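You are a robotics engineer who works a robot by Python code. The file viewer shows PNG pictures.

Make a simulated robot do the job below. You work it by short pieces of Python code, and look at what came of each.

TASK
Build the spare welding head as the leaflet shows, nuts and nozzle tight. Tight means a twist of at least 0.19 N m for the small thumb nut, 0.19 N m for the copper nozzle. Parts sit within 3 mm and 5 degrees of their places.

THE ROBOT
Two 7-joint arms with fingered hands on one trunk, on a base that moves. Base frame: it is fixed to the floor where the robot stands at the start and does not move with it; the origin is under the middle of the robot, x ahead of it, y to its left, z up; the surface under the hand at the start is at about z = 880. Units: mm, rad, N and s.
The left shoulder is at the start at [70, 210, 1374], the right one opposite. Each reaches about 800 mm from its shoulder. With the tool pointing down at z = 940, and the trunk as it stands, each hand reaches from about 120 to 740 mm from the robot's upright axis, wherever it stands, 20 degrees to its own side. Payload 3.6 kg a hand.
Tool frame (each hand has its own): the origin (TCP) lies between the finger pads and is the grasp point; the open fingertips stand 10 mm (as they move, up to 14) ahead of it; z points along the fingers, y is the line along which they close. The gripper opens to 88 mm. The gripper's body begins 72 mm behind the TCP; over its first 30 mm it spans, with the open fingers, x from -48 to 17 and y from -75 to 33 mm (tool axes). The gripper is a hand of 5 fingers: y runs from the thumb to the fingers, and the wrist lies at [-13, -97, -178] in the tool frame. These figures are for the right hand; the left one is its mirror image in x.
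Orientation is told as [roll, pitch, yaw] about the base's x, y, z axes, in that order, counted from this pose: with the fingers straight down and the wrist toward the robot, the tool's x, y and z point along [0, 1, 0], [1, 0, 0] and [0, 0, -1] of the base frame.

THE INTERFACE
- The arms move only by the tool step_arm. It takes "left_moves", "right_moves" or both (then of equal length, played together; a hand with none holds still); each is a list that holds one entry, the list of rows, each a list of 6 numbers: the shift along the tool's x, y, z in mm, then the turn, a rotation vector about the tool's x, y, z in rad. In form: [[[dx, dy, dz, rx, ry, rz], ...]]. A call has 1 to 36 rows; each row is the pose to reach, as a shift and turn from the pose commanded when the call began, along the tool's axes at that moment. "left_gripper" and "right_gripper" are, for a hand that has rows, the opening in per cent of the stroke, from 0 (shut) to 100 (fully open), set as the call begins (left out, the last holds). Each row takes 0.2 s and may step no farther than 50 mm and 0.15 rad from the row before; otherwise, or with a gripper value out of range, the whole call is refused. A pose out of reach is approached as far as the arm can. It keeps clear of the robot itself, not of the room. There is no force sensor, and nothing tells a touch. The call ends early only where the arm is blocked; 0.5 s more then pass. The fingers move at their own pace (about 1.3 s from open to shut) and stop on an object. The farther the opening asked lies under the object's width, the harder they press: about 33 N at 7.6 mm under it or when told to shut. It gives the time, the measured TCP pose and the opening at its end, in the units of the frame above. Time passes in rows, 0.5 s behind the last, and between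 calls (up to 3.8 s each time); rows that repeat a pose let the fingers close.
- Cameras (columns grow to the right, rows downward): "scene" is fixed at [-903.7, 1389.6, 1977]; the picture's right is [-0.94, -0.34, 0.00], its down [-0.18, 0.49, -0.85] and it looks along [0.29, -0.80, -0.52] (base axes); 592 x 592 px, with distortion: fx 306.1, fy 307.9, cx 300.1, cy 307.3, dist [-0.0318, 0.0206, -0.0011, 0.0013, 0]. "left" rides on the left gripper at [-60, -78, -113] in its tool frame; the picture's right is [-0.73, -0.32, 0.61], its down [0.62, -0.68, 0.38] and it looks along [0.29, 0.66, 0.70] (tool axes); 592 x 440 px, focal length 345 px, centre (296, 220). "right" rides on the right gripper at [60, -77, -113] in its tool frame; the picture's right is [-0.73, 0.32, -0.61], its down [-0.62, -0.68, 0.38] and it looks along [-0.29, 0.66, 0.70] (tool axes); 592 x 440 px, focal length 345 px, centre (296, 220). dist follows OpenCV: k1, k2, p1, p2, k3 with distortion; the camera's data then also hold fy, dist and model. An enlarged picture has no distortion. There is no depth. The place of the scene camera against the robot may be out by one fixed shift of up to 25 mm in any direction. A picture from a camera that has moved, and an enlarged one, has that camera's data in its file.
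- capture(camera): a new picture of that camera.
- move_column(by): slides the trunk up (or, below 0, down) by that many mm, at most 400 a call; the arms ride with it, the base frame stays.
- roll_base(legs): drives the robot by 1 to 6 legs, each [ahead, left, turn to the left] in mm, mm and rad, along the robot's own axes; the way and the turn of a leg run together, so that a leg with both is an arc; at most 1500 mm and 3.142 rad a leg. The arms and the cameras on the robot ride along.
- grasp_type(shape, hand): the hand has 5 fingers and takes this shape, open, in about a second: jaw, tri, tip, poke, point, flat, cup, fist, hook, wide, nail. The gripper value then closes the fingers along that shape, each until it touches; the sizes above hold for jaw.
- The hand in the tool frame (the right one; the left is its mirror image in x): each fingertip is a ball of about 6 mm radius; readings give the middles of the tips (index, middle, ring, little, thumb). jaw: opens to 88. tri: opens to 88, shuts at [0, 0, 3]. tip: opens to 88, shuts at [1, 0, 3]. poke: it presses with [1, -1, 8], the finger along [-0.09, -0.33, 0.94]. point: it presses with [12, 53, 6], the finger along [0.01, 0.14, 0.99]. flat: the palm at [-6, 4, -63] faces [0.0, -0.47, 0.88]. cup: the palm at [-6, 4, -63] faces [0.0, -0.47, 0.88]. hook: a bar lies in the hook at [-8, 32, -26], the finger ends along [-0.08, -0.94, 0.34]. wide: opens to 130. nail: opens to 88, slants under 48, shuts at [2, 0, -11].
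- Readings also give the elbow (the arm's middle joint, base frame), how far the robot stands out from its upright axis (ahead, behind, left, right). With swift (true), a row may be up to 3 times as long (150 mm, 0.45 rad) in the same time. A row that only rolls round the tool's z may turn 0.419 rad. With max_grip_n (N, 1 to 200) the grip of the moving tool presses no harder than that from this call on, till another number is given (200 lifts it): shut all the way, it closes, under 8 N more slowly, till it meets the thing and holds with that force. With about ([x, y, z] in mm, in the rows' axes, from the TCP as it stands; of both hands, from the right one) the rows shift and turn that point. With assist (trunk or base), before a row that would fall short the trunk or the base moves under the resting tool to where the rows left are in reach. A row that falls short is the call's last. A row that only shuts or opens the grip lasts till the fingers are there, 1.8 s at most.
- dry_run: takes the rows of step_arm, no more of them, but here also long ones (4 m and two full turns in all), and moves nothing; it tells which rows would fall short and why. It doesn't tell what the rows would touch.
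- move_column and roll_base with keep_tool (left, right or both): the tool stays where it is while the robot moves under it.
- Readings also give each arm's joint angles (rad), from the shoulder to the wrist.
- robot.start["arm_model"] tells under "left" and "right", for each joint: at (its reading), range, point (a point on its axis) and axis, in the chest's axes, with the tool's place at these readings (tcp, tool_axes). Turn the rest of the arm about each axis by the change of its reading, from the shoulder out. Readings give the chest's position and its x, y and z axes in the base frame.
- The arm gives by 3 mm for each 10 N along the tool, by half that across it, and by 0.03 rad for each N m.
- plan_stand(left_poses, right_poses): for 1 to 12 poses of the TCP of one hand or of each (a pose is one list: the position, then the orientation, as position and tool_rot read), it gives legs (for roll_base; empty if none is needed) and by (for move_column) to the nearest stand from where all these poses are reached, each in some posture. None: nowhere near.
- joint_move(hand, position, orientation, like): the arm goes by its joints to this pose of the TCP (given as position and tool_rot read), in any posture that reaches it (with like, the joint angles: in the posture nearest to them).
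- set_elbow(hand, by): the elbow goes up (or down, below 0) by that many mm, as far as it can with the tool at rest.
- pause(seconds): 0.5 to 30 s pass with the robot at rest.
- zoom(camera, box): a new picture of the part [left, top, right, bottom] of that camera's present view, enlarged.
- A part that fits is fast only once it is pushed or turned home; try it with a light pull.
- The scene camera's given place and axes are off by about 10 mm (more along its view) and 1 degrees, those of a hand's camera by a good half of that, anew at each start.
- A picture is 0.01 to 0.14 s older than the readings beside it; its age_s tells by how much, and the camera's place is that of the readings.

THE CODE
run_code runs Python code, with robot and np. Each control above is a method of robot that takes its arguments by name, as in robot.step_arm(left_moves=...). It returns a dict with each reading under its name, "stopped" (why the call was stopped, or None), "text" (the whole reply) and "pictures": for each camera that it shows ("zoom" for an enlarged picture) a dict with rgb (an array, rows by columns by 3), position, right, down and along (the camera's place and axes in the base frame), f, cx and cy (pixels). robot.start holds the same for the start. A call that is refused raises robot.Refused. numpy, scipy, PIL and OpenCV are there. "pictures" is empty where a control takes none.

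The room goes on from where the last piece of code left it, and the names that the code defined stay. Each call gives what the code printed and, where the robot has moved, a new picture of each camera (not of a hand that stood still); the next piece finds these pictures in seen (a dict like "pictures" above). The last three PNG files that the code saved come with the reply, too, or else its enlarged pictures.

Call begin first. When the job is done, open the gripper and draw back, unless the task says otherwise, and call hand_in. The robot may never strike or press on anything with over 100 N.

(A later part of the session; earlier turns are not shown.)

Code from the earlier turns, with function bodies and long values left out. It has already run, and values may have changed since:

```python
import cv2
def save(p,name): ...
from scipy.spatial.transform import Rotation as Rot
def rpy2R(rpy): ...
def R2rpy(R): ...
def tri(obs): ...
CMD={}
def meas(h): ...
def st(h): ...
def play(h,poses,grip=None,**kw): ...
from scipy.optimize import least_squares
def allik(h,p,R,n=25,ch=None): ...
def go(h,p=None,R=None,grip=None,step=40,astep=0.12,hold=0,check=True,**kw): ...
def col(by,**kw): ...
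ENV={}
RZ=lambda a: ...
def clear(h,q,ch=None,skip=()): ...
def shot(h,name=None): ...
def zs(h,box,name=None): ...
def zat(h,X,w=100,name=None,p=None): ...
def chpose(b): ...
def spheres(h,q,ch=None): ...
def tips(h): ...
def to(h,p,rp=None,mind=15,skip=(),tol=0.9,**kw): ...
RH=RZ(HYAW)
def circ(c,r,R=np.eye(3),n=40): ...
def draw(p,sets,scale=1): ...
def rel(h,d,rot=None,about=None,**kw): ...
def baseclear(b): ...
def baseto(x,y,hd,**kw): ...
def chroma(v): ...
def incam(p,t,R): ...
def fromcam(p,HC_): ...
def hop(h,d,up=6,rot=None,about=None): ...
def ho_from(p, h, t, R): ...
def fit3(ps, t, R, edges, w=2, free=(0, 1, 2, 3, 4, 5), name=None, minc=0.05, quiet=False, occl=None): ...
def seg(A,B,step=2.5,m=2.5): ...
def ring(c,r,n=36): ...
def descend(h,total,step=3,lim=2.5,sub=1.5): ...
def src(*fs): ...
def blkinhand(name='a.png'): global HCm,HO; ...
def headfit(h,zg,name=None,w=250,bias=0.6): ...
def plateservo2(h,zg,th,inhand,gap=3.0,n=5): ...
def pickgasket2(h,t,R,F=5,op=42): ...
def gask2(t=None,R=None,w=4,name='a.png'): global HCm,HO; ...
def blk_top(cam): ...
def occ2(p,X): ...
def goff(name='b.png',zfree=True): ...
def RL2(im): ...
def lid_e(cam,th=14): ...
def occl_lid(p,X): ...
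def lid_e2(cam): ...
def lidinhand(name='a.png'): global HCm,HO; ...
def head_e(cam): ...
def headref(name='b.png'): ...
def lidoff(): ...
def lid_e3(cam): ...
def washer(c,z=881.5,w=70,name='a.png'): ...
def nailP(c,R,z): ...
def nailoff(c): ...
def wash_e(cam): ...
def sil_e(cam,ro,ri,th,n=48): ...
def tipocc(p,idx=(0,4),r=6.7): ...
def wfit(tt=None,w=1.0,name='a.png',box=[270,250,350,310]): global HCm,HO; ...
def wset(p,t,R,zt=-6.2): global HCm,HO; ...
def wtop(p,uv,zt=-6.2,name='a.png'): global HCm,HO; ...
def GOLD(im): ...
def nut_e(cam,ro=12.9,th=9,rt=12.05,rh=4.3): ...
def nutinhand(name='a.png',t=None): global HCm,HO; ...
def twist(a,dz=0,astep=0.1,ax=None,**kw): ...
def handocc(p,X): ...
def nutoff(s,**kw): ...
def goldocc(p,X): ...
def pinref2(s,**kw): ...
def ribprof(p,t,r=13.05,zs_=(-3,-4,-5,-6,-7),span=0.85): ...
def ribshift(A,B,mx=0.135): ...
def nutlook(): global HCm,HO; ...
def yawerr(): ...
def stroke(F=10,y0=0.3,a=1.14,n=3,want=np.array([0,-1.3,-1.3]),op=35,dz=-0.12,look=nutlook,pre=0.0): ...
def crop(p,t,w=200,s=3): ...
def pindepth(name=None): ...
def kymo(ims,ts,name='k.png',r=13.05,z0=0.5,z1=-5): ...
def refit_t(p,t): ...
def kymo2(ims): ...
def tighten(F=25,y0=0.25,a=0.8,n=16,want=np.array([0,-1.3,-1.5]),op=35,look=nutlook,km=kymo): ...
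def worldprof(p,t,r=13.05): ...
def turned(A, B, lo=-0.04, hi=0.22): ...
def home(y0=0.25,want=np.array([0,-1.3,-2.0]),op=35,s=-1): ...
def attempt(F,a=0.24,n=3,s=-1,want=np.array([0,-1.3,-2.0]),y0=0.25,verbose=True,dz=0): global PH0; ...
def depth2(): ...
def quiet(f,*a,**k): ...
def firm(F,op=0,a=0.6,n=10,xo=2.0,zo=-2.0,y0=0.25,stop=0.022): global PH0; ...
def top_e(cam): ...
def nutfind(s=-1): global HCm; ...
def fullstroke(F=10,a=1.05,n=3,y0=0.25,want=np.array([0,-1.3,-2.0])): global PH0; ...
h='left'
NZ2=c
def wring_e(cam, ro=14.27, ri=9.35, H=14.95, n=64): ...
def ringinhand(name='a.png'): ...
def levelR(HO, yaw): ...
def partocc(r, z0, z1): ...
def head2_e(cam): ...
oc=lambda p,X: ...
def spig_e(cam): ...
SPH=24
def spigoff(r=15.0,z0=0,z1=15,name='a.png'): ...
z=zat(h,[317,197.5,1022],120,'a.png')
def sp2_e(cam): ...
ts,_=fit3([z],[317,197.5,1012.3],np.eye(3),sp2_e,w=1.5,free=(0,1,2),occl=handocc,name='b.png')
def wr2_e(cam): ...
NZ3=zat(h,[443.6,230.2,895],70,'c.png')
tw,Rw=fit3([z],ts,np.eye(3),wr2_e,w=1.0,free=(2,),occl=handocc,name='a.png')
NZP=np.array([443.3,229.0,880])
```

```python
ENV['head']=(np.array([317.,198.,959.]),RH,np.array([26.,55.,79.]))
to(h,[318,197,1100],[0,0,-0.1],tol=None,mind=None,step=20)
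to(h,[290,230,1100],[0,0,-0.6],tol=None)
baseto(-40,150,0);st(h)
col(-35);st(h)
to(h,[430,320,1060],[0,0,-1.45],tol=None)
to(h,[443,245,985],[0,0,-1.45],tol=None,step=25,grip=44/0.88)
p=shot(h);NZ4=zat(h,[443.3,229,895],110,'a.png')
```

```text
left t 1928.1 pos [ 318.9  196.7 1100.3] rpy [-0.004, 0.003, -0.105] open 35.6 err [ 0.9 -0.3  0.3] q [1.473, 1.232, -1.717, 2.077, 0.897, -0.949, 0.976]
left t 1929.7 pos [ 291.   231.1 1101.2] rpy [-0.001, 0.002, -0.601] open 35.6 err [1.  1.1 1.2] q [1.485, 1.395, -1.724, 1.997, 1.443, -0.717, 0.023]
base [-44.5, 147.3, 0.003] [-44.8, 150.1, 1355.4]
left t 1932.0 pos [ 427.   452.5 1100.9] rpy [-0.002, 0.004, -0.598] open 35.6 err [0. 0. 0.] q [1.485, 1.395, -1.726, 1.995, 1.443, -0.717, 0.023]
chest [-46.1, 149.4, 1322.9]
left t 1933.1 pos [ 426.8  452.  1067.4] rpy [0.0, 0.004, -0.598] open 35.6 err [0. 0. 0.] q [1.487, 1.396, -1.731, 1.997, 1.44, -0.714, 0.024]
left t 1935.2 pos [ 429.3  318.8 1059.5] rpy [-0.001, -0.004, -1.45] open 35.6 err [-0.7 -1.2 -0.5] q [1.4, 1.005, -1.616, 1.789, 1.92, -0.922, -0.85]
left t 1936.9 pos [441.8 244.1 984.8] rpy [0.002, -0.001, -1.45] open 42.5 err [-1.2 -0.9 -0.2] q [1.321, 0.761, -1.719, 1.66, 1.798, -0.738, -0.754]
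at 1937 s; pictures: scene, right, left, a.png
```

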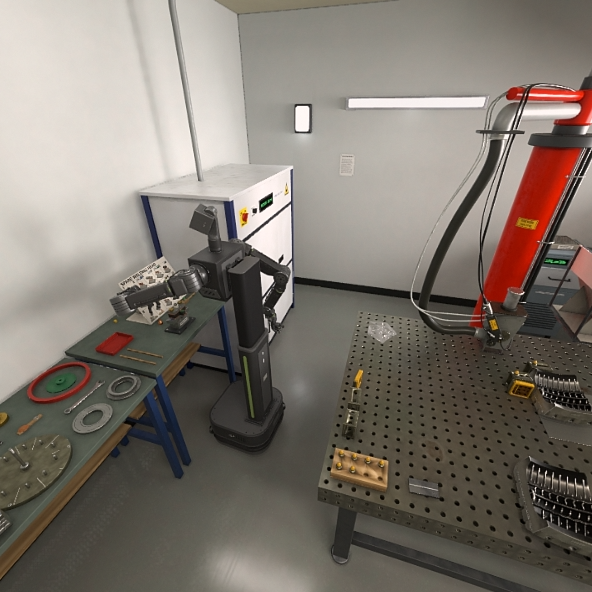

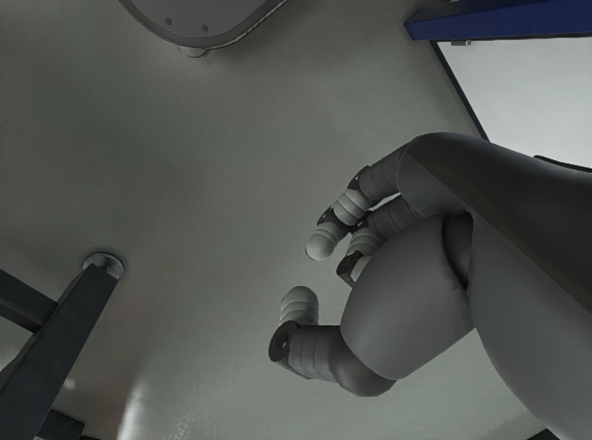

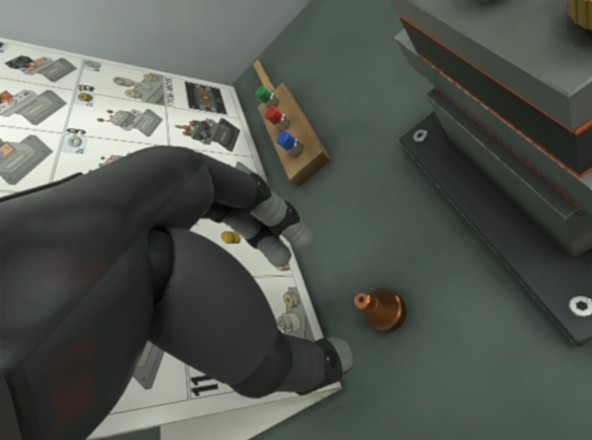

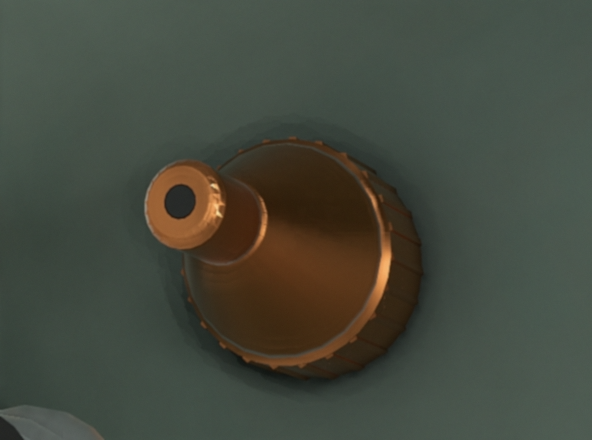

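```python
to(h,[443.3,231,935],[0,0,-1.45],tol=None,step=15,mind=8)
NZ5=zat(h,[443.3,229,897],160,'b.png')
print(tri([(NZ2,219.5,147.5),(NZ3,194.5,159),(NZ4,179,201)]))
```

```text
left t 1938.3 pos [442.2 230.1 934.7] rpy [0.002, -0.001, -1.45] open 42.5 err [-1.1 -0.9 -0.3] q [1.23, 0.675, -1.745, 1.545, 1.785, -0.66, -0.812]
(array([446.629, 228.661, 913.958]), array([0.76, 0.88, 0.8 ]))
at 1938 s; pictures: scene, left, b.png
```

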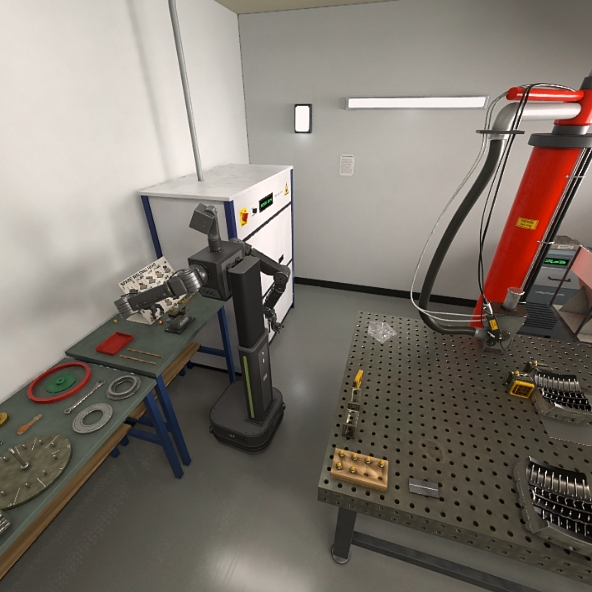

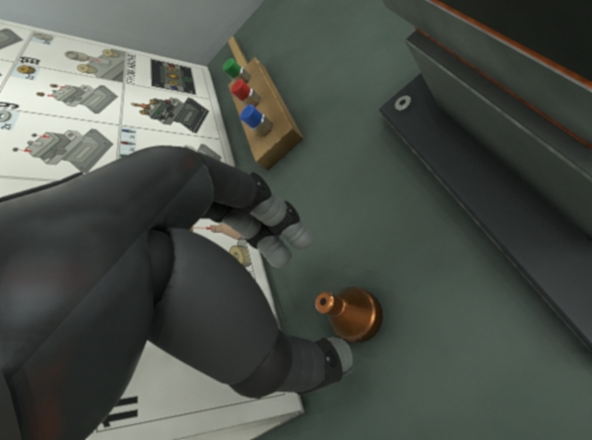

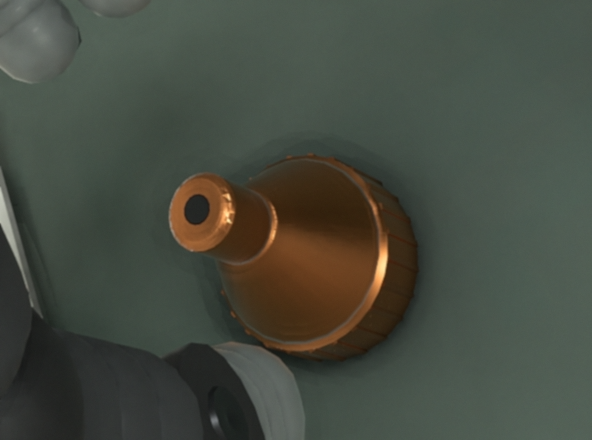

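```python
COP=chroma([1.5,-1.0,-0.5])
from scipy.ndimage import gaussian_filter
def contour(p,feat,thr,sig=1.0,minlen=60):
    F=gaussian_filter(feat(p['rgb'].astype(float)),sig);k=3
    Fu=cv2.resize(F.astype(np.float32),None,fx=k,fy=k,interpolation=cv2.INTER_CUBIC)
    cs,_=cv2.findContours((Fu>thr).astype(np.uint8),cv2.RETR_EXTERNAL,cv2.CHAIN_APPROX_NONE)
    cs=[c[:,0] for c in cs if len(c)>minlen*k];U=(np.vstack(cs)[::6]+0.5)/k
    H_,W_=F.shape;return U[(U[:,0]>2)&(U[:,1]>2)&(U[:,0]<W_-2)&(U[:,1]<H_-2)]
def rays(p,U):
    d=np.outer((U[:,0]-p['cx'])/p['f'],p['right'])+np.outer((U[:,1]-p['cy'])/p['f'],p['down'])+p['along'];return d/np.linalg.norm(d,axis=1)[:,None]
def revsd(o,d,t,R,prof):
    o=R.T@(o-t);d=d@R;prof=np.array(prof,float)
    pz=np.vstack([prof[i]+(prof[i+1]-prof[i])*np.linspace(0,1,max(2,int(abs(prof[i+1,1]-prof[i,1])*3)))[:,None] for i in range(len(prof)-1)])
    s=(pz[:,1][None,:]-o[2])/d[:,2:3];x=o[0]+s*d[:,0:1];y=o[1]+s*d[:,1:2];rr=np.hypot(x,y)
    sd=rr-pz[:,0];k=sd.argmin(1);i=np.arange(len(d));n=np.c_[x[i,k],y[i,k]]/rr[i,k][:,None]
    sc=np.abs(d[:,2])/np.sqrt(d[:,2]**2+(n*d[:,:2]).sum(1)**2)
    return sd[i,k]*sc,pz[k,1]
def nzprof(v):
    ro,hr,rt,zt,H=v;return [(ro-0.5,0),(ro,0.5),(ro,hr-0.6),(ro-0.9,hr),(rt,zt),(rt,H-0.8),(rt-0.8,H)]
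for q in (NZ4,NZ5):
    F=COP(q['rgb'].astype(float));print(F[20,500].round(3),F[270,310].round(3),F[280,405].round(3),F[400,280].round(3))
U4=contour(NZ4,COP,0.02);U5=contour(NZ5,COP,0.02)
def f(x):
    return np.r_[revsd(NZ4['position'],rays(NZ4,U4),np.r_[x[:2],880],np.eye(3),nzprof(x[4:]))[0],revsd(NZ5['position'],rays(NZ5,U5),np.r_[x[2:4],880],np.eye(3),nzprof(x[4:]))[0]]
x=np.array([445,228.5,445,228.5,15,9,5,26,36.])
for fs in (2,0.5,0.15): x=least_squares(f,x,loss='cauchy',f_scale=fs).x
print(x.round(2),np.median(abs(f(x))))
NZV=x[4:];NZC=np.r_[x[2:4],880]
def drawrev(p,t,R,prof,U=None):
    im=draw(p,[(circ((0,0,z_),r_)@R.T+t,(0,255,255)) for r_,z_ in prof]);im=np.array(im)
    if U is not None:
        for u,v in U.astype(int): im[v,u]=(255,0,255)
    return im
save(drawrev(NZ5,NZC,np.eye(3),nzprof(NZV),U5),'a.png');save(drawrev(NZ4,np.r_[x[:2],880],np.eye(3),nzprof(NZV),U4),'b.png')
```

```text
-0.066 0.36 0.222 -0.049
-0.047 0.363 0.256 -0.023
[446.86 229.07 446.09 229.81  14.     9.18   5.12  24.52  35.11] 0.07115455445592624
at 1938 s; pictures: a.png, b.png
```

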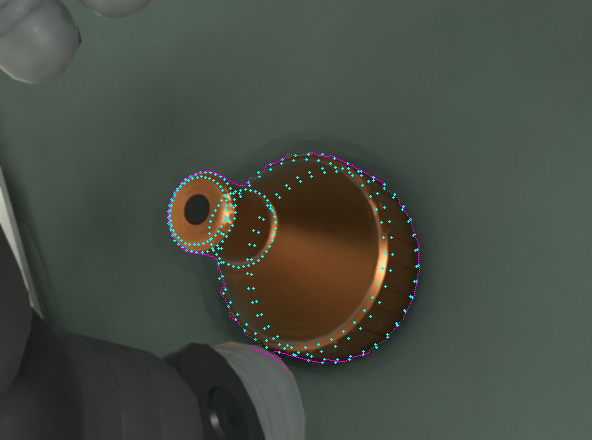

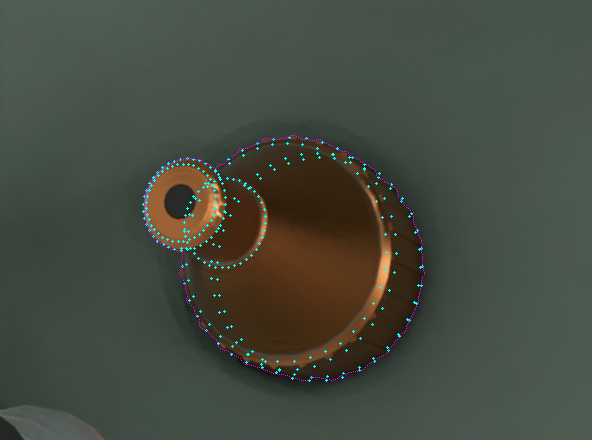

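```python
NZV=np.array([13.95,9.8,5.05,24.8,35.1])
def nzfit(p,t,R=np.eye(3),free=(0,1),name='a.png',prof=None,feat=None,thr=0.05,mask=None,gate=3,quiet=False):
    prof=nzprof(NZV) if prof is None else prof
    U=contour(p,feat or COP,thr)
    if mask is not None: U=U[mask(p,U)]
    D=rays(p,U);t=np.array(t,float);fr=list(free)
    def full(x): y=np.zeros(6);y[fr]=x;return y
    def f(x,k):
        y=full(x);return np.r_[revsd(p['position'],D[k],t+y[:3],Rot.from_rotvec(y[3:]/20).as_matrix()@R,prof)[0],x*0.01]
    x=np.zeros(len(fr));k=np.ones(len(U),bool)
    for fs,g in ((1.0,gate),(0.3,1.2),(0.12,0.6)):
        k=np.abs(f(x,np.ones(len(U),bool))[:len(U)])<g;s=least_squares(f,x,args=(k,),loss='cauchy',f_scale=fs);x=s.x
    y=full(x);t=t+y[:3];R=Rot.from_rotvec(y[3:]/20).as_matrix()@R
    if name: save(drawrev(p,t,R,prof,U[k]),name)
    if not quiet: print('rev',t.round(2),'tilt',R[:2,2].round(3),'med',np.median(abs(s.fun)).round(3),k.sum(),len(U))
    return t,R
Rt=rpy2R([0,0,-1.45]);T=lambda c,z:np.array([c[0],c[1],z])-Rt@[1.0,-1.5,3]
to(h,T(NZC,905),Rt,mind=None,step=10,tol=None)
z=zat(h,NZC+[0,0,15],190);c,_=nzfit(z,NZC,name='c.png')
to(h,T(c,892),Rt,mind=None,step=6,tol=0.8)
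go(h,T(c,886.6),Rt,step=3);st(h)
z=zat(h,NZC+[0,0,15],190);c2,_=nzfit(z,c,name='a.png');print('in tool',ho_from(z,h,c2,np.eye(3))[0].round(2))
```

```text
left t 1939.4 pos [446.2 227.3 906.3] rpy [0.002, -0.002, -1.45] open 42.5 err [ 0.918 -0.903 -1.7  ] q [1.168, 0.635, -1.73, 1.464, 1.794, -0.641, -0.873]
rev [445.86 229.61 880.  ] tilt [0. 0.] med 0.107 328 349
left t 1940.9 pos [444.5 228.3 894.8] rpy [0.002, -0.002, -1.45] open 42.5 err [-0.549  0.301 -0.2  ] q [1.138, 0.627, -1.723, 1.436, 1.798, -0.632, -0.904]
left t 1941.8 pos [444.5 228.4 890.3] rpy [0.002, -0.002, -1.45] open 42.5 err [-0.549  0.401  0.7  ] q [1.126, 0.623, -1.717, 1.424, 1.801, -0.63, -0.92]
rev [446.42 227.96 880.  ] tilt [0. 0.] med 0.124 344 361
in tool [ 3.55  0.58 10.48]
at 1942 s; pictures: scene, left, c.png, a.png
```

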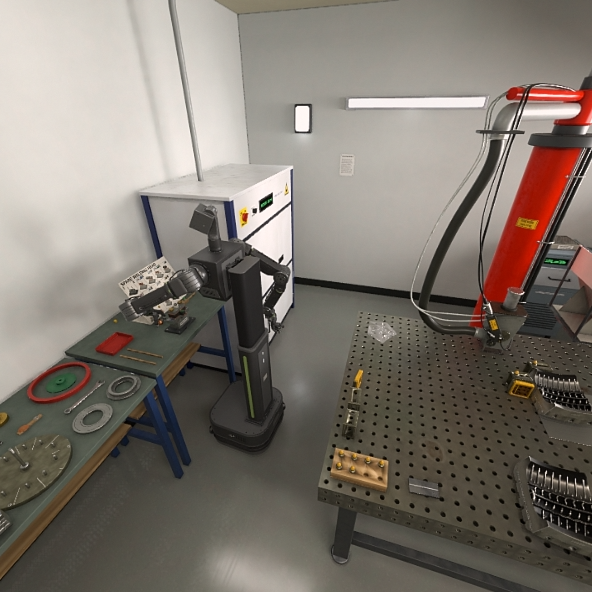

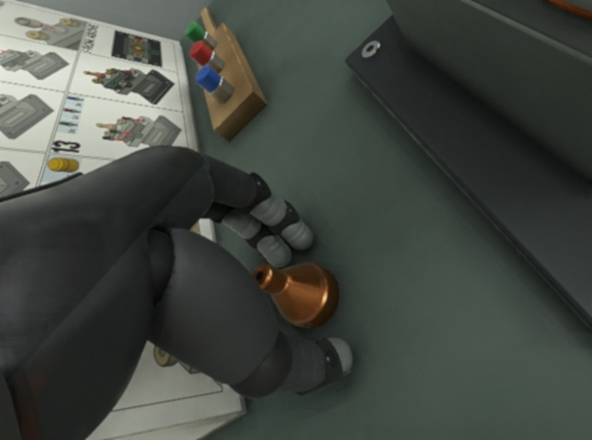

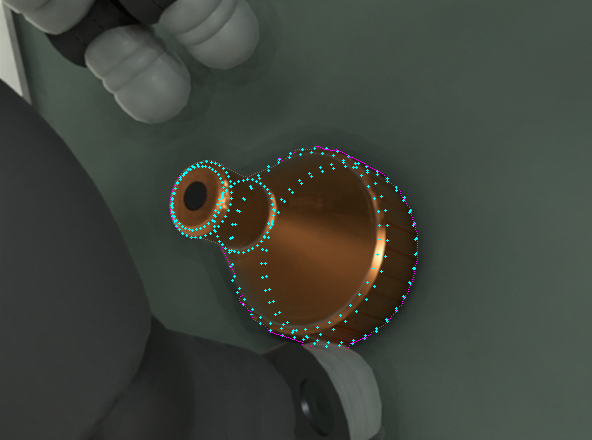

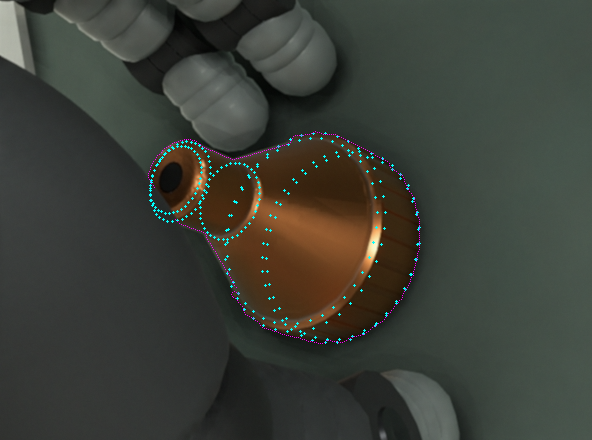

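```python
c3,_=nzfit(z,c2,free=(0,1,2),name=None);print('in tool',ho_from(z,h,c3,np.eye(3))[0].round(2))
o=(ho_from(z,h,c3,np.eye(3))[0]+ho_from(z,h,c2,np.eye(3))[0])/2
d=Rt@np.r_[o[0]-1.0,o[1]+1.5,0];print(d)
hop(h,[d[0],d[1],-0.3],up=4);st(h)
z=zat(h,NZC+[0,0,15],190);c2,_=nzfit(z,c,name='a.png');print('in tool',ho_from(z,h,c2,np.eye(3))[0].round(2))
c3,_=nzfit(z,c2,free=(0,1,2),name=None);print('in tool',ho_from(z,h,c3,np.eye(3))[0].round(2))
```

```text
rev [445.84 228.59 881.26] tilt [0. 0.] med 0.076 338 361
in tool [ 3.05 -0.11  9.22]
[ 2.494 -1.446  0.   ]
left t 1943.3 pos [446.1 225.5 889. ] rpy [0.002, -0.002, -1.45] open 42.5 err [-1.444 -1.053 -0.3  ] q [1.122, 0.611, -1.71, 1.407, 1.805, -0.637, -0.925]
rev [446.43 229.8  880.  ] tilt [0. 0.] med 0.093 367 373
in tool [ 0.6  -2.43  9.57]
rev [446.23 230.   880.44] tilt [0. 0.] med 0.078 365 373
in tool [ 0.43 -2.65  9.13]
at 1943 s; pictures: scene, a.png
```

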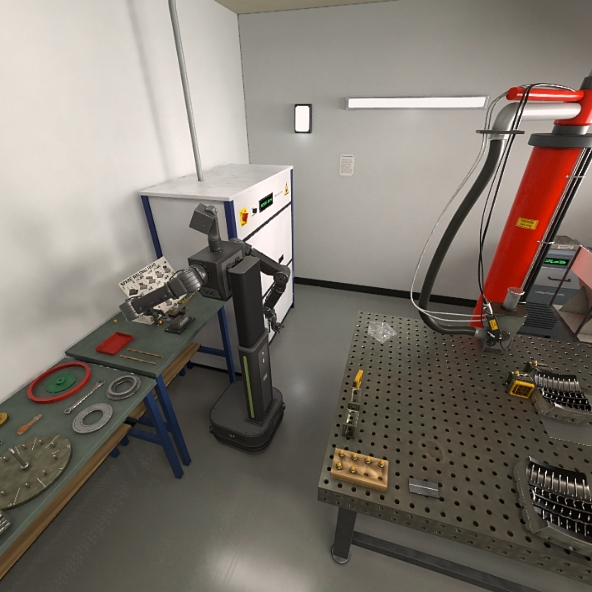

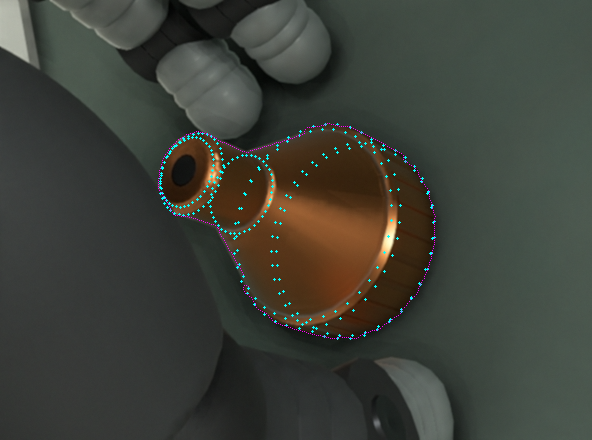

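```python
play(h,[CMD[h]]*4,grip=0,max_grip_n=10);st(h);print(tips(h).tolist())
rel(h,[0,0,25],step=6);st(h)
def nzinhand(name='a.png',o=(1,-2,9.3)):
    P_,R_=meas(h);z=zs(h,[225,230,375,341]);t,R=nzfit(z,P_+R_@o,np.eye(3),free=(0,1,2,3,4),name=name)
    ho=ho_from(z,h,t,R);print('in tool',ho[0].round(2),ho[1][:2,2].round(3));return incam(z,t,R),ho
HCm,HO=nzinhand()
```

```text
left t 1944.8 pos [447.6 226.7 890.1] rpy [0.002, -0.005, -1.449] open 17.3 err [0.056 0.147 0.8  ] q [1.122, 0.611, -1.709, 1.407, 1.806, -0.637, -0.925]
[[-7.7, 13.9, 3.8], [6.9, 15.4, 3.2], [21.3, -5.6, -46.9], [31.5, -7.3, -52.7], [0.4, -19.8, 3.3]]
left t 1946.2 pos [446.6 226.8 913.3] rpy [0.003, 0.001, -1.448] open 17.6 err [-0.944  0.247 -1.   ] q [1.178, 0.639, -1.733, 1.473, 1.796, -0.644, -0.867]
rev [446.87 230.12 904.25] tilt [ 0.01  -0.022] med 0.087 345 592
in tool [ 0.88 -1.99  9.86] [0.01  0.022]
at 1946 s; pictures: scene, left, a.png
```

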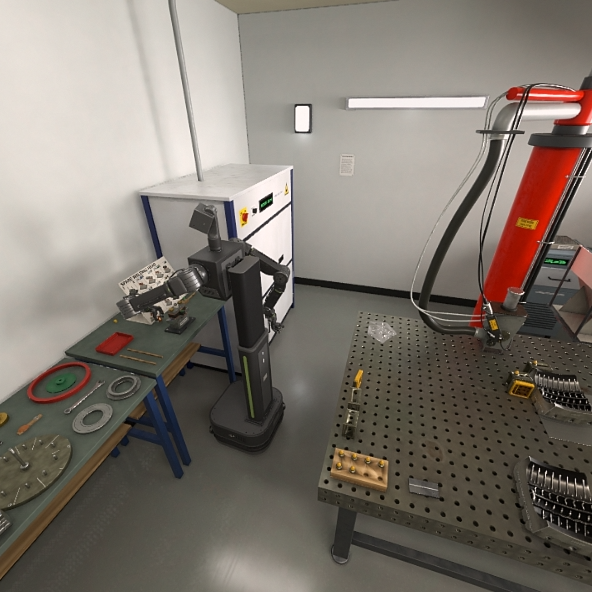

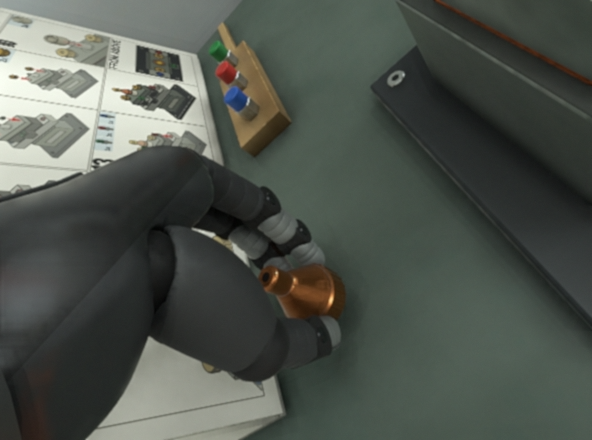

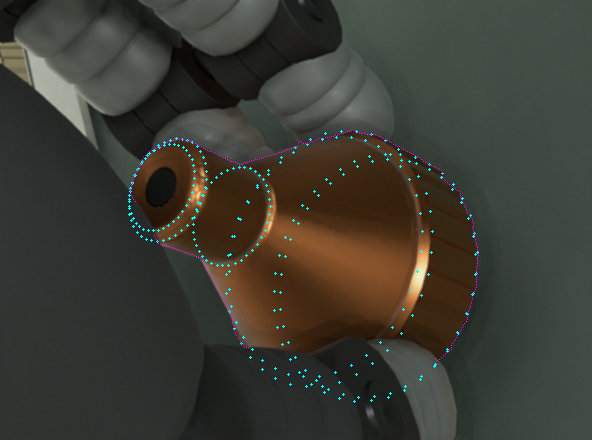

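```python
to(h,[443,245,985],[0,0,-1.45],tol=None,step=20,mind=None)
to(h,[430,320,1062],[0,0,-1.45],tol=None,step=25)
to(h,[427,440,1068],[0,0,-0.6],tol=None,step=25,astep=0.1)
col(35);st(h)
baseto(-180,-70,0);st(h)
HCm,HO=nzinhand()
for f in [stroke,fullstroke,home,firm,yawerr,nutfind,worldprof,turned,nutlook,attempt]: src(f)
```

```text
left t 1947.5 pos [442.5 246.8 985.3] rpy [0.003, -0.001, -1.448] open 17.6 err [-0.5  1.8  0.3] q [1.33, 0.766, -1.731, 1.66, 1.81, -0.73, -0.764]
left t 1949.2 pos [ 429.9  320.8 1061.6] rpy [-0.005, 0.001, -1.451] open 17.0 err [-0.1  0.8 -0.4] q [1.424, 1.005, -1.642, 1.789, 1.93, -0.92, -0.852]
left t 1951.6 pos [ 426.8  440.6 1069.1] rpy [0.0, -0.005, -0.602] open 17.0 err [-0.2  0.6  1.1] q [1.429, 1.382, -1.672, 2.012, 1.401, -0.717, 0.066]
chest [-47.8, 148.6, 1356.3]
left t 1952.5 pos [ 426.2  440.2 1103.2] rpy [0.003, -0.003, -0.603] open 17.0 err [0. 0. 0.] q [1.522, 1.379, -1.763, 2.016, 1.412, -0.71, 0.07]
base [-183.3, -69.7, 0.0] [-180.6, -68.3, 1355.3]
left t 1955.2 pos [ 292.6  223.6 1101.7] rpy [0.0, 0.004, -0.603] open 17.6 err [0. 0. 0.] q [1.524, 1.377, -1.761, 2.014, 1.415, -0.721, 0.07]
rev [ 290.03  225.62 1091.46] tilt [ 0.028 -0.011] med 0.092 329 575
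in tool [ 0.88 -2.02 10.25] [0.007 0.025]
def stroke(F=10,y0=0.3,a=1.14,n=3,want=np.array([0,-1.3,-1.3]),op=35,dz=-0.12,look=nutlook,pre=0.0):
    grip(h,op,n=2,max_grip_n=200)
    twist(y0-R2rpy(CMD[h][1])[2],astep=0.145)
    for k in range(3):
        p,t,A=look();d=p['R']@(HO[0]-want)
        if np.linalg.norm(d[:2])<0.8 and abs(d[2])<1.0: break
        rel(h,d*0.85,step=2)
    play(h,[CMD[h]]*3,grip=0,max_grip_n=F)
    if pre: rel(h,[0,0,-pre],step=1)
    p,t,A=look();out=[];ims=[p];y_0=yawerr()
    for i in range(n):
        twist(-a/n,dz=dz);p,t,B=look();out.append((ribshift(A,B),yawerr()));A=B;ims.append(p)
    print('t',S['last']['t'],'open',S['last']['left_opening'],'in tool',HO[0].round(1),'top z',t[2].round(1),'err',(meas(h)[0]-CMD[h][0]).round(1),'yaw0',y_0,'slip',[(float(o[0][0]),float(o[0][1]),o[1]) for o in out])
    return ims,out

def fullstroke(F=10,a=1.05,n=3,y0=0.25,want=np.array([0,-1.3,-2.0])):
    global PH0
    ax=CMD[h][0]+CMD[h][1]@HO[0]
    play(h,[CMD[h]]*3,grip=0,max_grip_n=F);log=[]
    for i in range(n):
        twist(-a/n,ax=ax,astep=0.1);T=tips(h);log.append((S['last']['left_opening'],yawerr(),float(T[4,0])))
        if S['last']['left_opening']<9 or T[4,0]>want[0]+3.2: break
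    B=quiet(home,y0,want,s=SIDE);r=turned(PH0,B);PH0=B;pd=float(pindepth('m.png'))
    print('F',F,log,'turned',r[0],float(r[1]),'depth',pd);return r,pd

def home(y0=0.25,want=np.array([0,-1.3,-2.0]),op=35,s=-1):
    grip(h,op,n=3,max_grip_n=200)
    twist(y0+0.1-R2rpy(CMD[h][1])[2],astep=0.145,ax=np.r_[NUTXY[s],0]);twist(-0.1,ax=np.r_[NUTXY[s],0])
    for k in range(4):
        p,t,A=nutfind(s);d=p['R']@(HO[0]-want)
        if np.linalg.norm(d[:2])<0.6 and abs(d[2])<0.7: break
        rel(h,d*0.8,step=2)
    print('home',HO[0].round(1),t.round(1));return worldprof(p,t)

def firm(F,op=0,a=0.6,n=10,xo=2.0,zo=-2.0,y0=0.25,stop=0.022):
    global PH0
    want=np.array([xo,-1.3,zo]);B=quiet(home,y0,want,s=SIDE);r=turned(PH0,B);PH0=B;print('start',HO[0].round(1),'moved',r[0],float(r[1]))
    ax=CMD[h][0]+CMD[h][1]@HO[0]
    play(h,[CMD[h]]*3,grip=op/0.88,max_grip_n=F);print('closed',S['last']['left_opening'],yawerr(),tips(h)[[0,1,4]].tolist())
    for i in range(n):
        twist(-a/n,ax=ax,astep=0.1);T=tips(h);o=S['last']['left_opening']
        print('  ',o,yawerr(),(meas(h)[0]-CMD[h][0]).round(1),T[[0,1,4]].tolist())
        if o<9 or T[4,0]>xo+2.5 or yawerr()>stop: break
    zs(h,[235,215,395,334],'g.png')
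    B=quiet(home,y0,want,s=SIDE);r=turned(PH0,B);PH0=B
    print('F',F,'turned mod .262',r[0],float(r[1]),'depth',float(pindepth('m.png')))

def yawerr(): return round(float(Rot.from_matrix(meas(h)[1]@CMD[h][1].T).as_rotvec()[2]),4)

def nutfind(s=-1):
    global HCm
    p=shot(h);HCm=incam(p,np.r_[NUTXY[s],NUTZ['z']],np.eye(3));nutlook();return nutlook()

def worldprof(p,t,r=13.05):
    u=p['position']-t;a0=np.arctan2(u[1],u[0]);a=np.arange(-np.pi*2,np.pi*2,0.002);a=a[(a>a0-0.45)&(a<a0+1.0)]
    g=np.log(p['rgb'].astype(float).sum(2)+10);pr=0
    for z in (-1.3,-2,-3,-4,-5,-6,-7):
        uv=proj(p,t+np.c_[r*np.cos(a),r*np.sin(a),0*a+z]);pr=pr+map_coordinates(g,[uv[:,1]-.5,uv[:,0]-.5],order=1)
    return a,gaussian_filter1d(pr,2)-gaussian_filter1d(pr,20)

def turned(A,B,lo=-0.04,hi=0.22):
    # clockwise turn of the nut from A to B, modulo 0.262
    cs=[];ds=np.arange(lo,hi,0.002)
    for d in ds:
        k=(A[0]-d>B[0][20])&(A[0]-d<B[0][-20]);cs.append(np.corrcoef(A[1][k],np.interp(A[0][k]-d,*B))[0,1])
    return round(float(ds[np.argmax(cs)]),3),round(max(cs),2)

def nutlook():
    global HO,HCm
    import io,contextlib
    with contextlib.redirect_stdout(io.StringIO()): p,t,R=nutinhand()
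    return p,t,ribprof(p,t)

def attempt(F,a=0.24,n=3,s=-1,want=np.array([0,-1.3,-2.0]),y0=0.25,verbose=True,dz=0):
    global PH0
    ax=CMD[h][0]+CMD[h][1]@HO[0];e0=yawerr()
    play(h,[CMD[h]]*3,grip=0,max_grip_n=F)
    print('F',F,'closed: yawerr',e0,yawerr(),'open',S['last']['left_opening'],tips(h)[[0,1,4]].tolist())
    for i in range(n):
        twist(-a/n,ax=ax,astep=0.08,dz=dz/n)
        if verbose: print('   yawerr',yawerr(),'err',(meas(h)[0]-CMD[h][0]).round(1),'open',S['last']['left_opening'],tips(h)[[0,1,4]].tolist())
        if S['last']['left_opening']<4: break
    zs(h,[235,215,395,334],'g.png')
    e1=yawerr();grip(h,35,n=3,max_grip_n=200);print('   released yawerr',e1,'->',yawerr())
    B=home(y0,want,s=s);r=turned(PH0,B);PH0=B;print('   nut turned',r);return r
at 1955 s; pictures: scene, right, left, a.png
```

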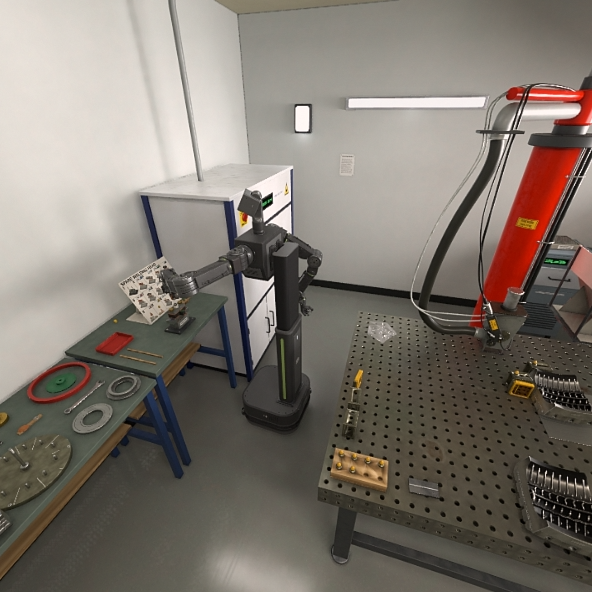

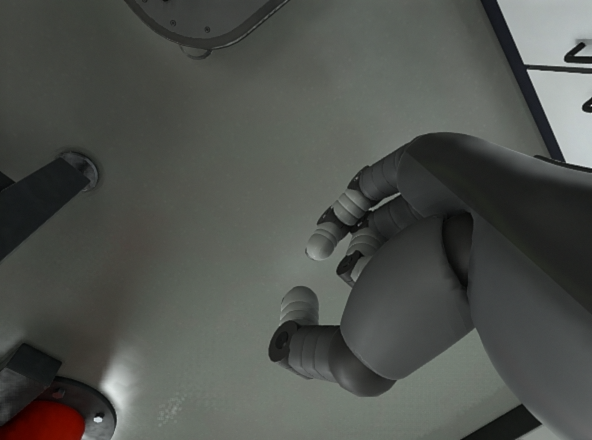

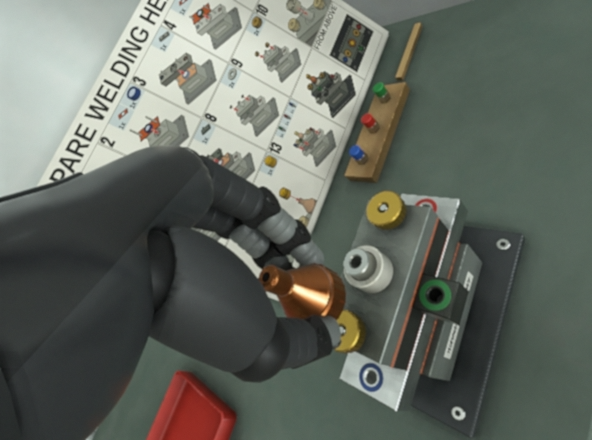

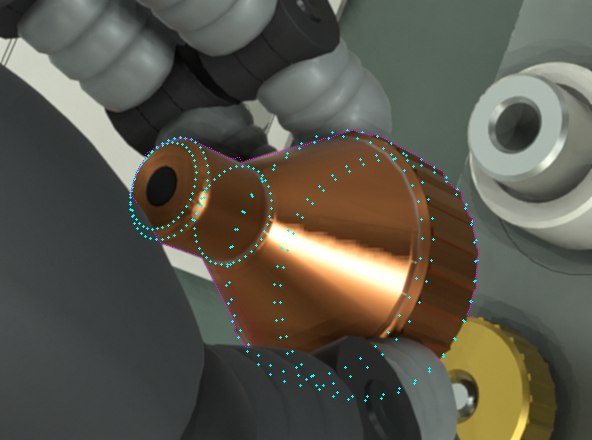

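```python
Rt=levelR(HO,0.3);print(R2rpy(Rt))
Pt=np.array([317.2,197.5,1036.3+14])-Rt@HO[0]
to(h,[Pt[0],Pt[1],1095],Rt,mind=None,tol=None,step=25,astep=0.1)
to(h,Pt,Rt,mind=None,tol=0.9,step=10)
HCm,HO=nzinhand('c.png')
def revocc(prof,m=0.7):
    def occ(p,X):
        t,R=fromcam(p,HCm);d=X-p['position'];d/=np.linalg.norm(d,axis=1)[:,None];return revsd(p['position'],d,t,R,prof)[0]<m
    return occ
def sp3_e(cam):
    E=[];u=cam[:2]/np.linalg.norm(cam[:2])
    P,T=ring((0,0,SPH-0.8),9.0,72);k=(P[:,:2]@u)>1;E.append((P[k],T[k],None,1))
    P,T=ring((0,0,0),18.12,72);k=(P[:,:2]@u)>-2;E.append((P[k],T[k],None,1))
    al=np.arccos(9/np.linalg.norm(cam[:2]))
    for s in (1,-1):
        d=RZ(s*al)@np.r_[u,0];E.append(seg(d*9+[0,0,16.5],d*9+[0,0,SPH-2],0.7,0)+(None,0.7))
    return E
def nzoff(name='a.png'):
    oc=lambda p,X:revocc(nzprof(NZV))(p,X)|handocc(p,X)
    z=zs(h,[270,205,560,420])
    t,R=fit3([z],[317.2,197.6,1012.3],RZ(0.082),head2_e,w=2.5,free=(0,1),occl=oc,quiet=True)
    t,R=fit3([z],t,R,head2_e,w=1.2,free=(0,1,2),occl=oc,name='b.png')
    z2=zat(h,[317.2,197.6,1024],130)
    ts,_=fit3([z2],t,np.eye(3),sp3_e,w=1.0,free=(0,1),occl=oc,minc=0.03,name=name)
    tp,Rp=fromcam(z2,HCm);d=tp-ts-[0,0,SPH];print('off',d.round(2),'tilt',Rp[:2,2].round(3));return d
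d=nzoff()
```

```text
[ 0.007 -0.025  0.3  ]
left t 1957.6 pos [ 318.9  196.4 1095.7] rpy [0.006, -0.03, 0.302] open 17.6 err [-0.261 -0.708  0.7  ] q [1.388, 1.126, -1.667, 2.126, 0.677, -1.281, 1.485]
left t 1958.8 pos [ 318.8  196.5 1060.4] rpy [0.008, -0.028, 0.3] open 17.6 err [-0.361 -0.608 -0.19 ] q [1.309, 1.103, -1.691, 2.08, 0.588, -1.23, 1.527]
rev [ 315.48  197.29 1050.74] tilt [ 0.001 -0.006] med 0.069 295 587
in tool [ 0.93 -2.34  9.69] [0.002 0.027]
fit3 [ 316.72  197.97 1012.53] rot [0.    0.    0.082] med 0.115 120
fit3 [ 316.91  197.28 1012.53] rot [0. 0. 0.] med 0.148 73
off [-1.43  0.02 14.21] tilt [ 0.001 -0.006]
at 1959 s; pictures: scene, left, c.png, b.png, a.png
```

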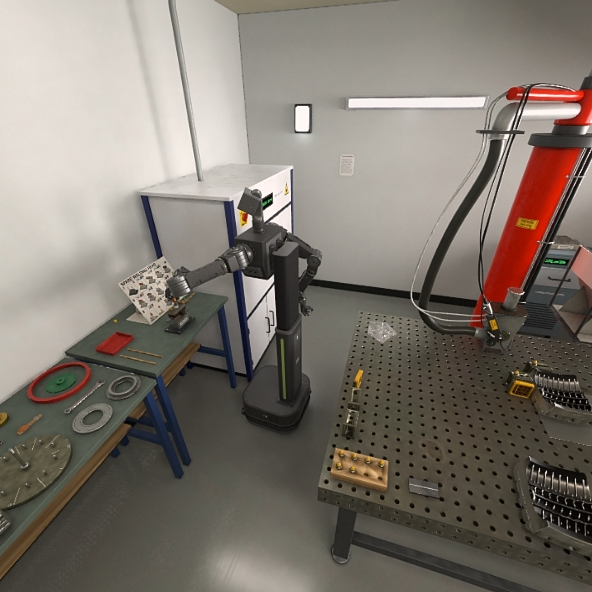

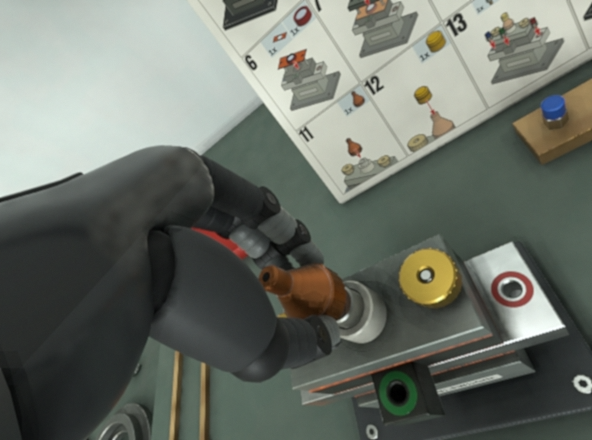

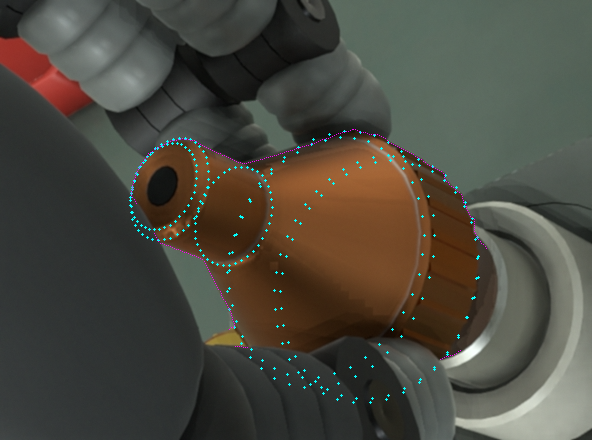

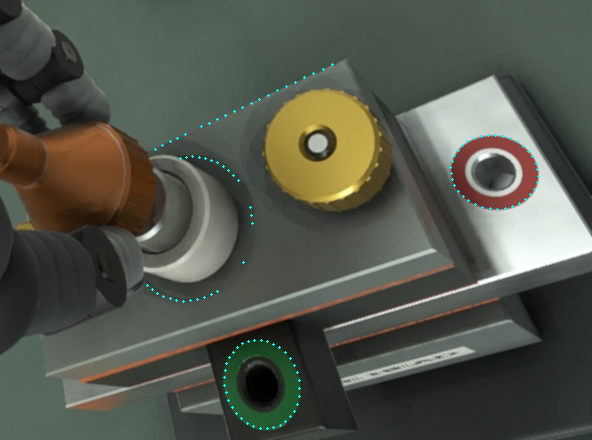

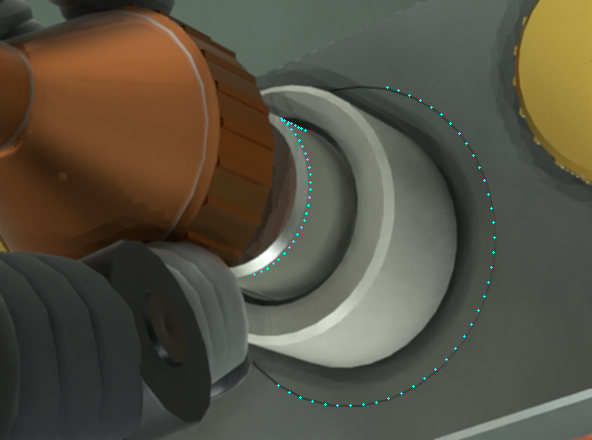

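```python
rel(h,[1.2,0,-11.5],step=3);st(h)
HCm,HO=nzinhand('c.png')
d=nzoff()
```

```text
left t 1960.0 pos [ 317.8  196.7 1050.3] rpy [0.008, -0.03, 0.3] open 17.6 err [-2.561 -0.408  1.21 ] q [1.286, 1.091, -1.696, 2.061, 0.564, -1.213, 1.539]
rev [ 317.17  196.16 1039.45] tilt [-0.002 -0.005] med 0.062 342 581
in tool [ 0.52 -2.42 10.02] [0.004 0.027]
fit3 [ 317.14  197.44 1011.76] rot [0.    0.    0.082] med 0.098 109
fit3 [ 317.39  196.76 1011.76] rot [0. 0. 0.] med 0.045 35
off [-0.21 -0.6   3.7 ] tilt [-0.002 -0.005]
at 1960 s; pictures: scene, left, c.png, b.png, a.png
```

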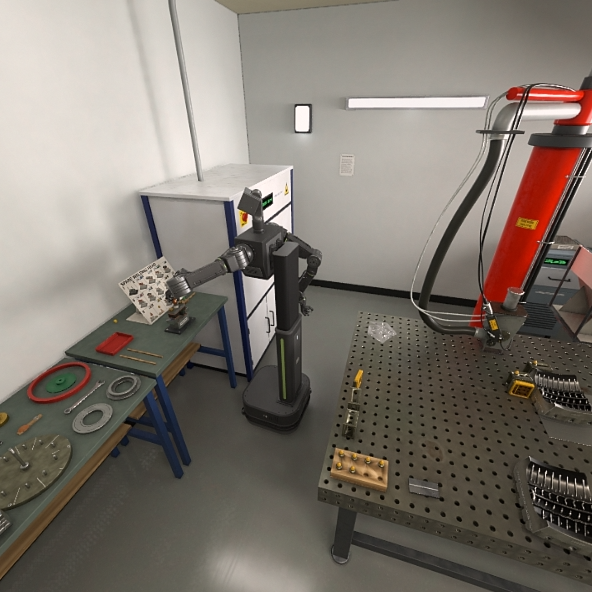

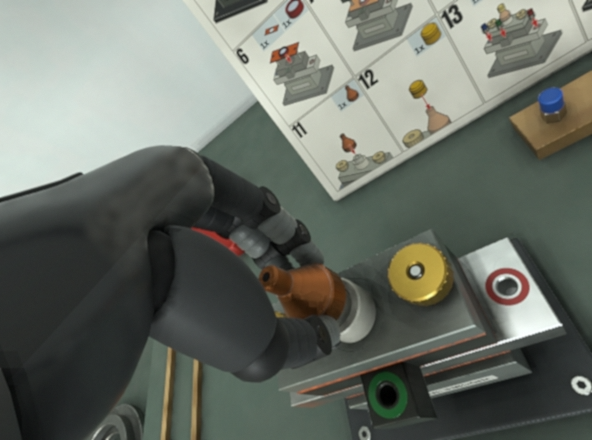

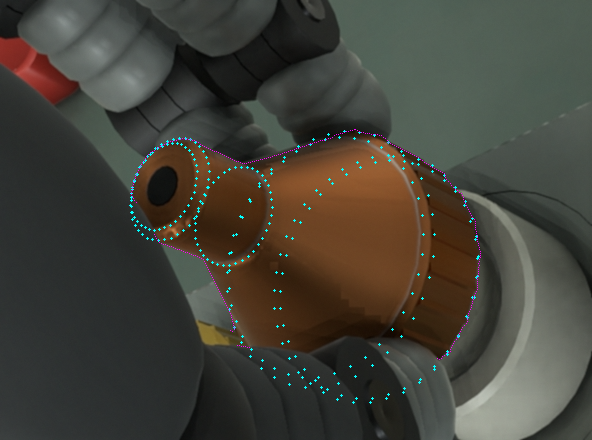

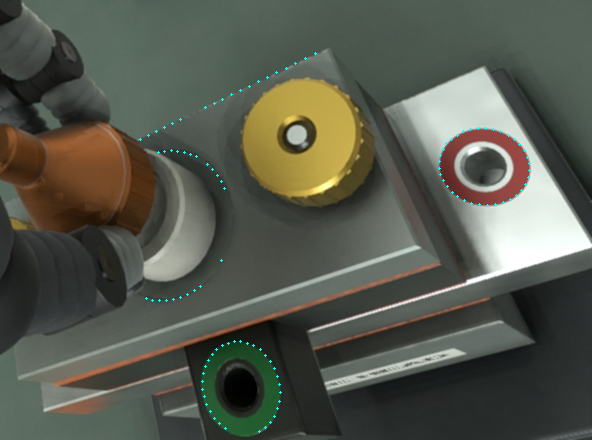

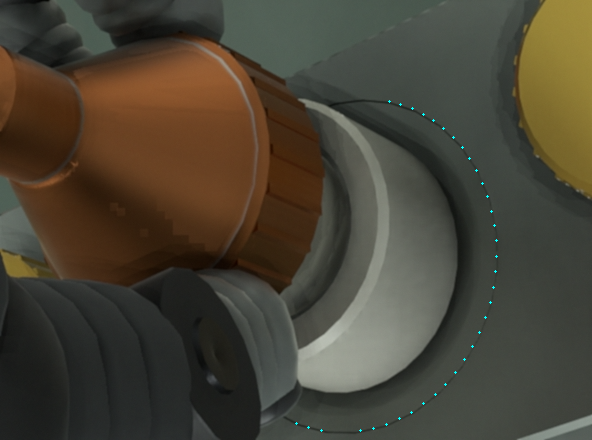

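```python
rel(h,[0.2,0.6,-2.5],step=1.3);st(h)
HCm,HO=nzinhand('c.png')
d=nzoff()
```

```text
left t 1960.7 pos [ 321.1  197.2 1046.6] rpy [0.008, -0.03, 0.3] open 17.6 err [ 0.539 -0.508  0.01 ] q [1.281, 1.089, -1.696, 2.053, 0.559, -1.206, 1.541]
rev [ 317.43  197.35 1037.47] tilt [-0.001 -0.007] med 0.06 342 577
in tool [ 1.06 -2.5   9.81] [0.002 0.026]
fit3 [ 316.83  197.61 1012.09] rot [0.    0.    0.082] med 0.085 110
fit3 [ 316.99  196.9  1012.09] rot [0. 0. 0.] med 0.071 39
off [0.44 0.44 1.38] tilt [-0.001 -0.007]
at 1961 s; pictures: scene, c.png, b.png, a.png
```

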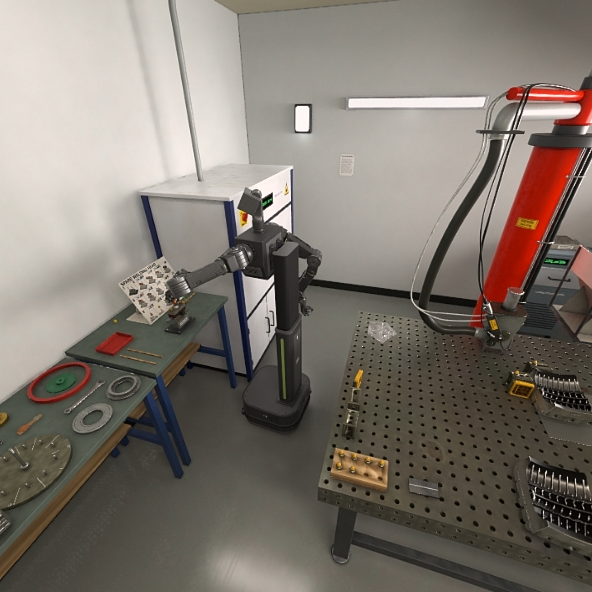

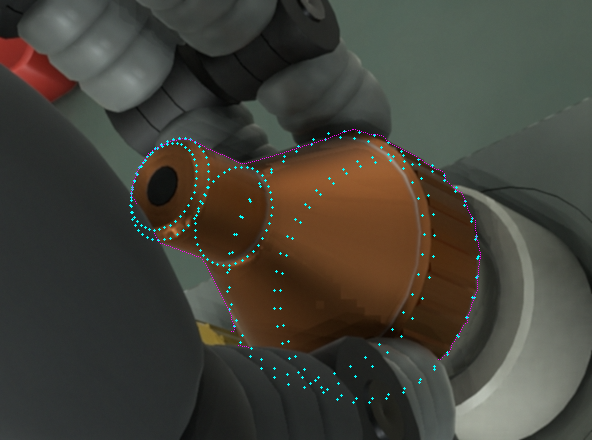

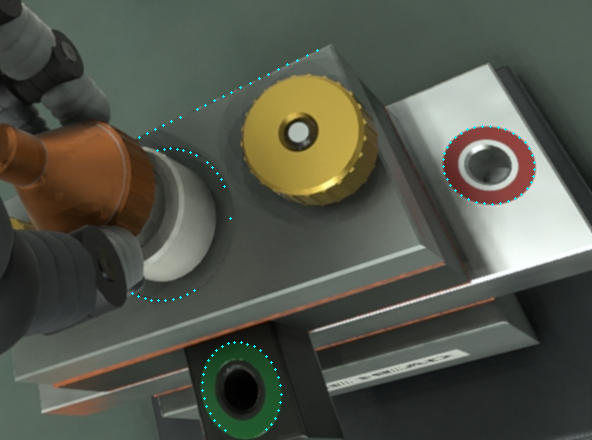

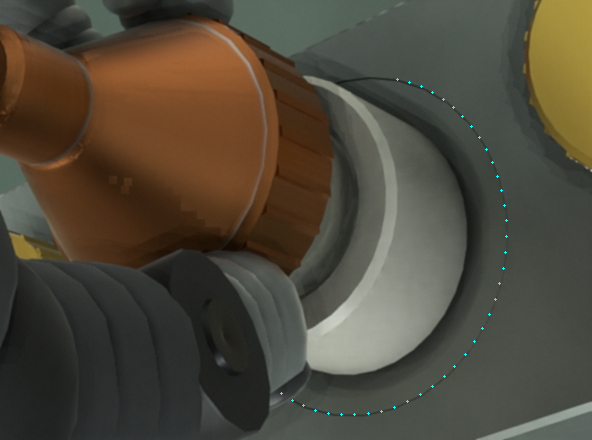

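```python
rel(h,[-0.3,-0.1,-2],step=1)
for i in range(2):
    ok=descend(h,2,step=2,sub=1)
    HCm,HO=nzinhand('c.png');d=nzoff()
    if HO[0][2]<8.5 or abs(HO[1][:2,2]).max()>0.08: break
```

```text
z 1042.9 err [-0.9 -1.3  0.3] drot [ 0.002 -0.004  0.   ] open 17.0
rev [ 317.    194.82 1033.82] tilt [-0.002  0.03 ] med 0.064 341 577
in tool [ 0.21 -2.57  9.66] [0.037 0.037]
fit3 [ 317.08  195.5  1012.63] rot [0.    0.    0.082] med 0.083 110
fit3 [ 317.3   194.84 1012.63] rot [0. 0. 0.] med 0.044 35
off [-0.29 -0.02 -2.81] tilt [-0.002  0.03 ]
 z 1042.1 err [-1.8 -0.4  1.5] drot [ 0.002 -0.004  0.   ] open 17.0
rev [ 318.17  196.63 1033.3 ] tilt [0.018 0.009] med 0.063 352 579
in tool [ 0.86 -2.61  9.68] [0.012 0.05 ]
fit3 [ 317.91  196.95 1013.35] rot [0.    0.    0.082] med 0.081 109
fit3 [ 318.13  196.22 1013.35] rot [0. 0. 0.] med 0.046 31
off [ 0.05  0.41 -4.05] tilt [0.018 0.009]
at 1963 s; pictures: scene, left, c.png, b.png, a.png
```

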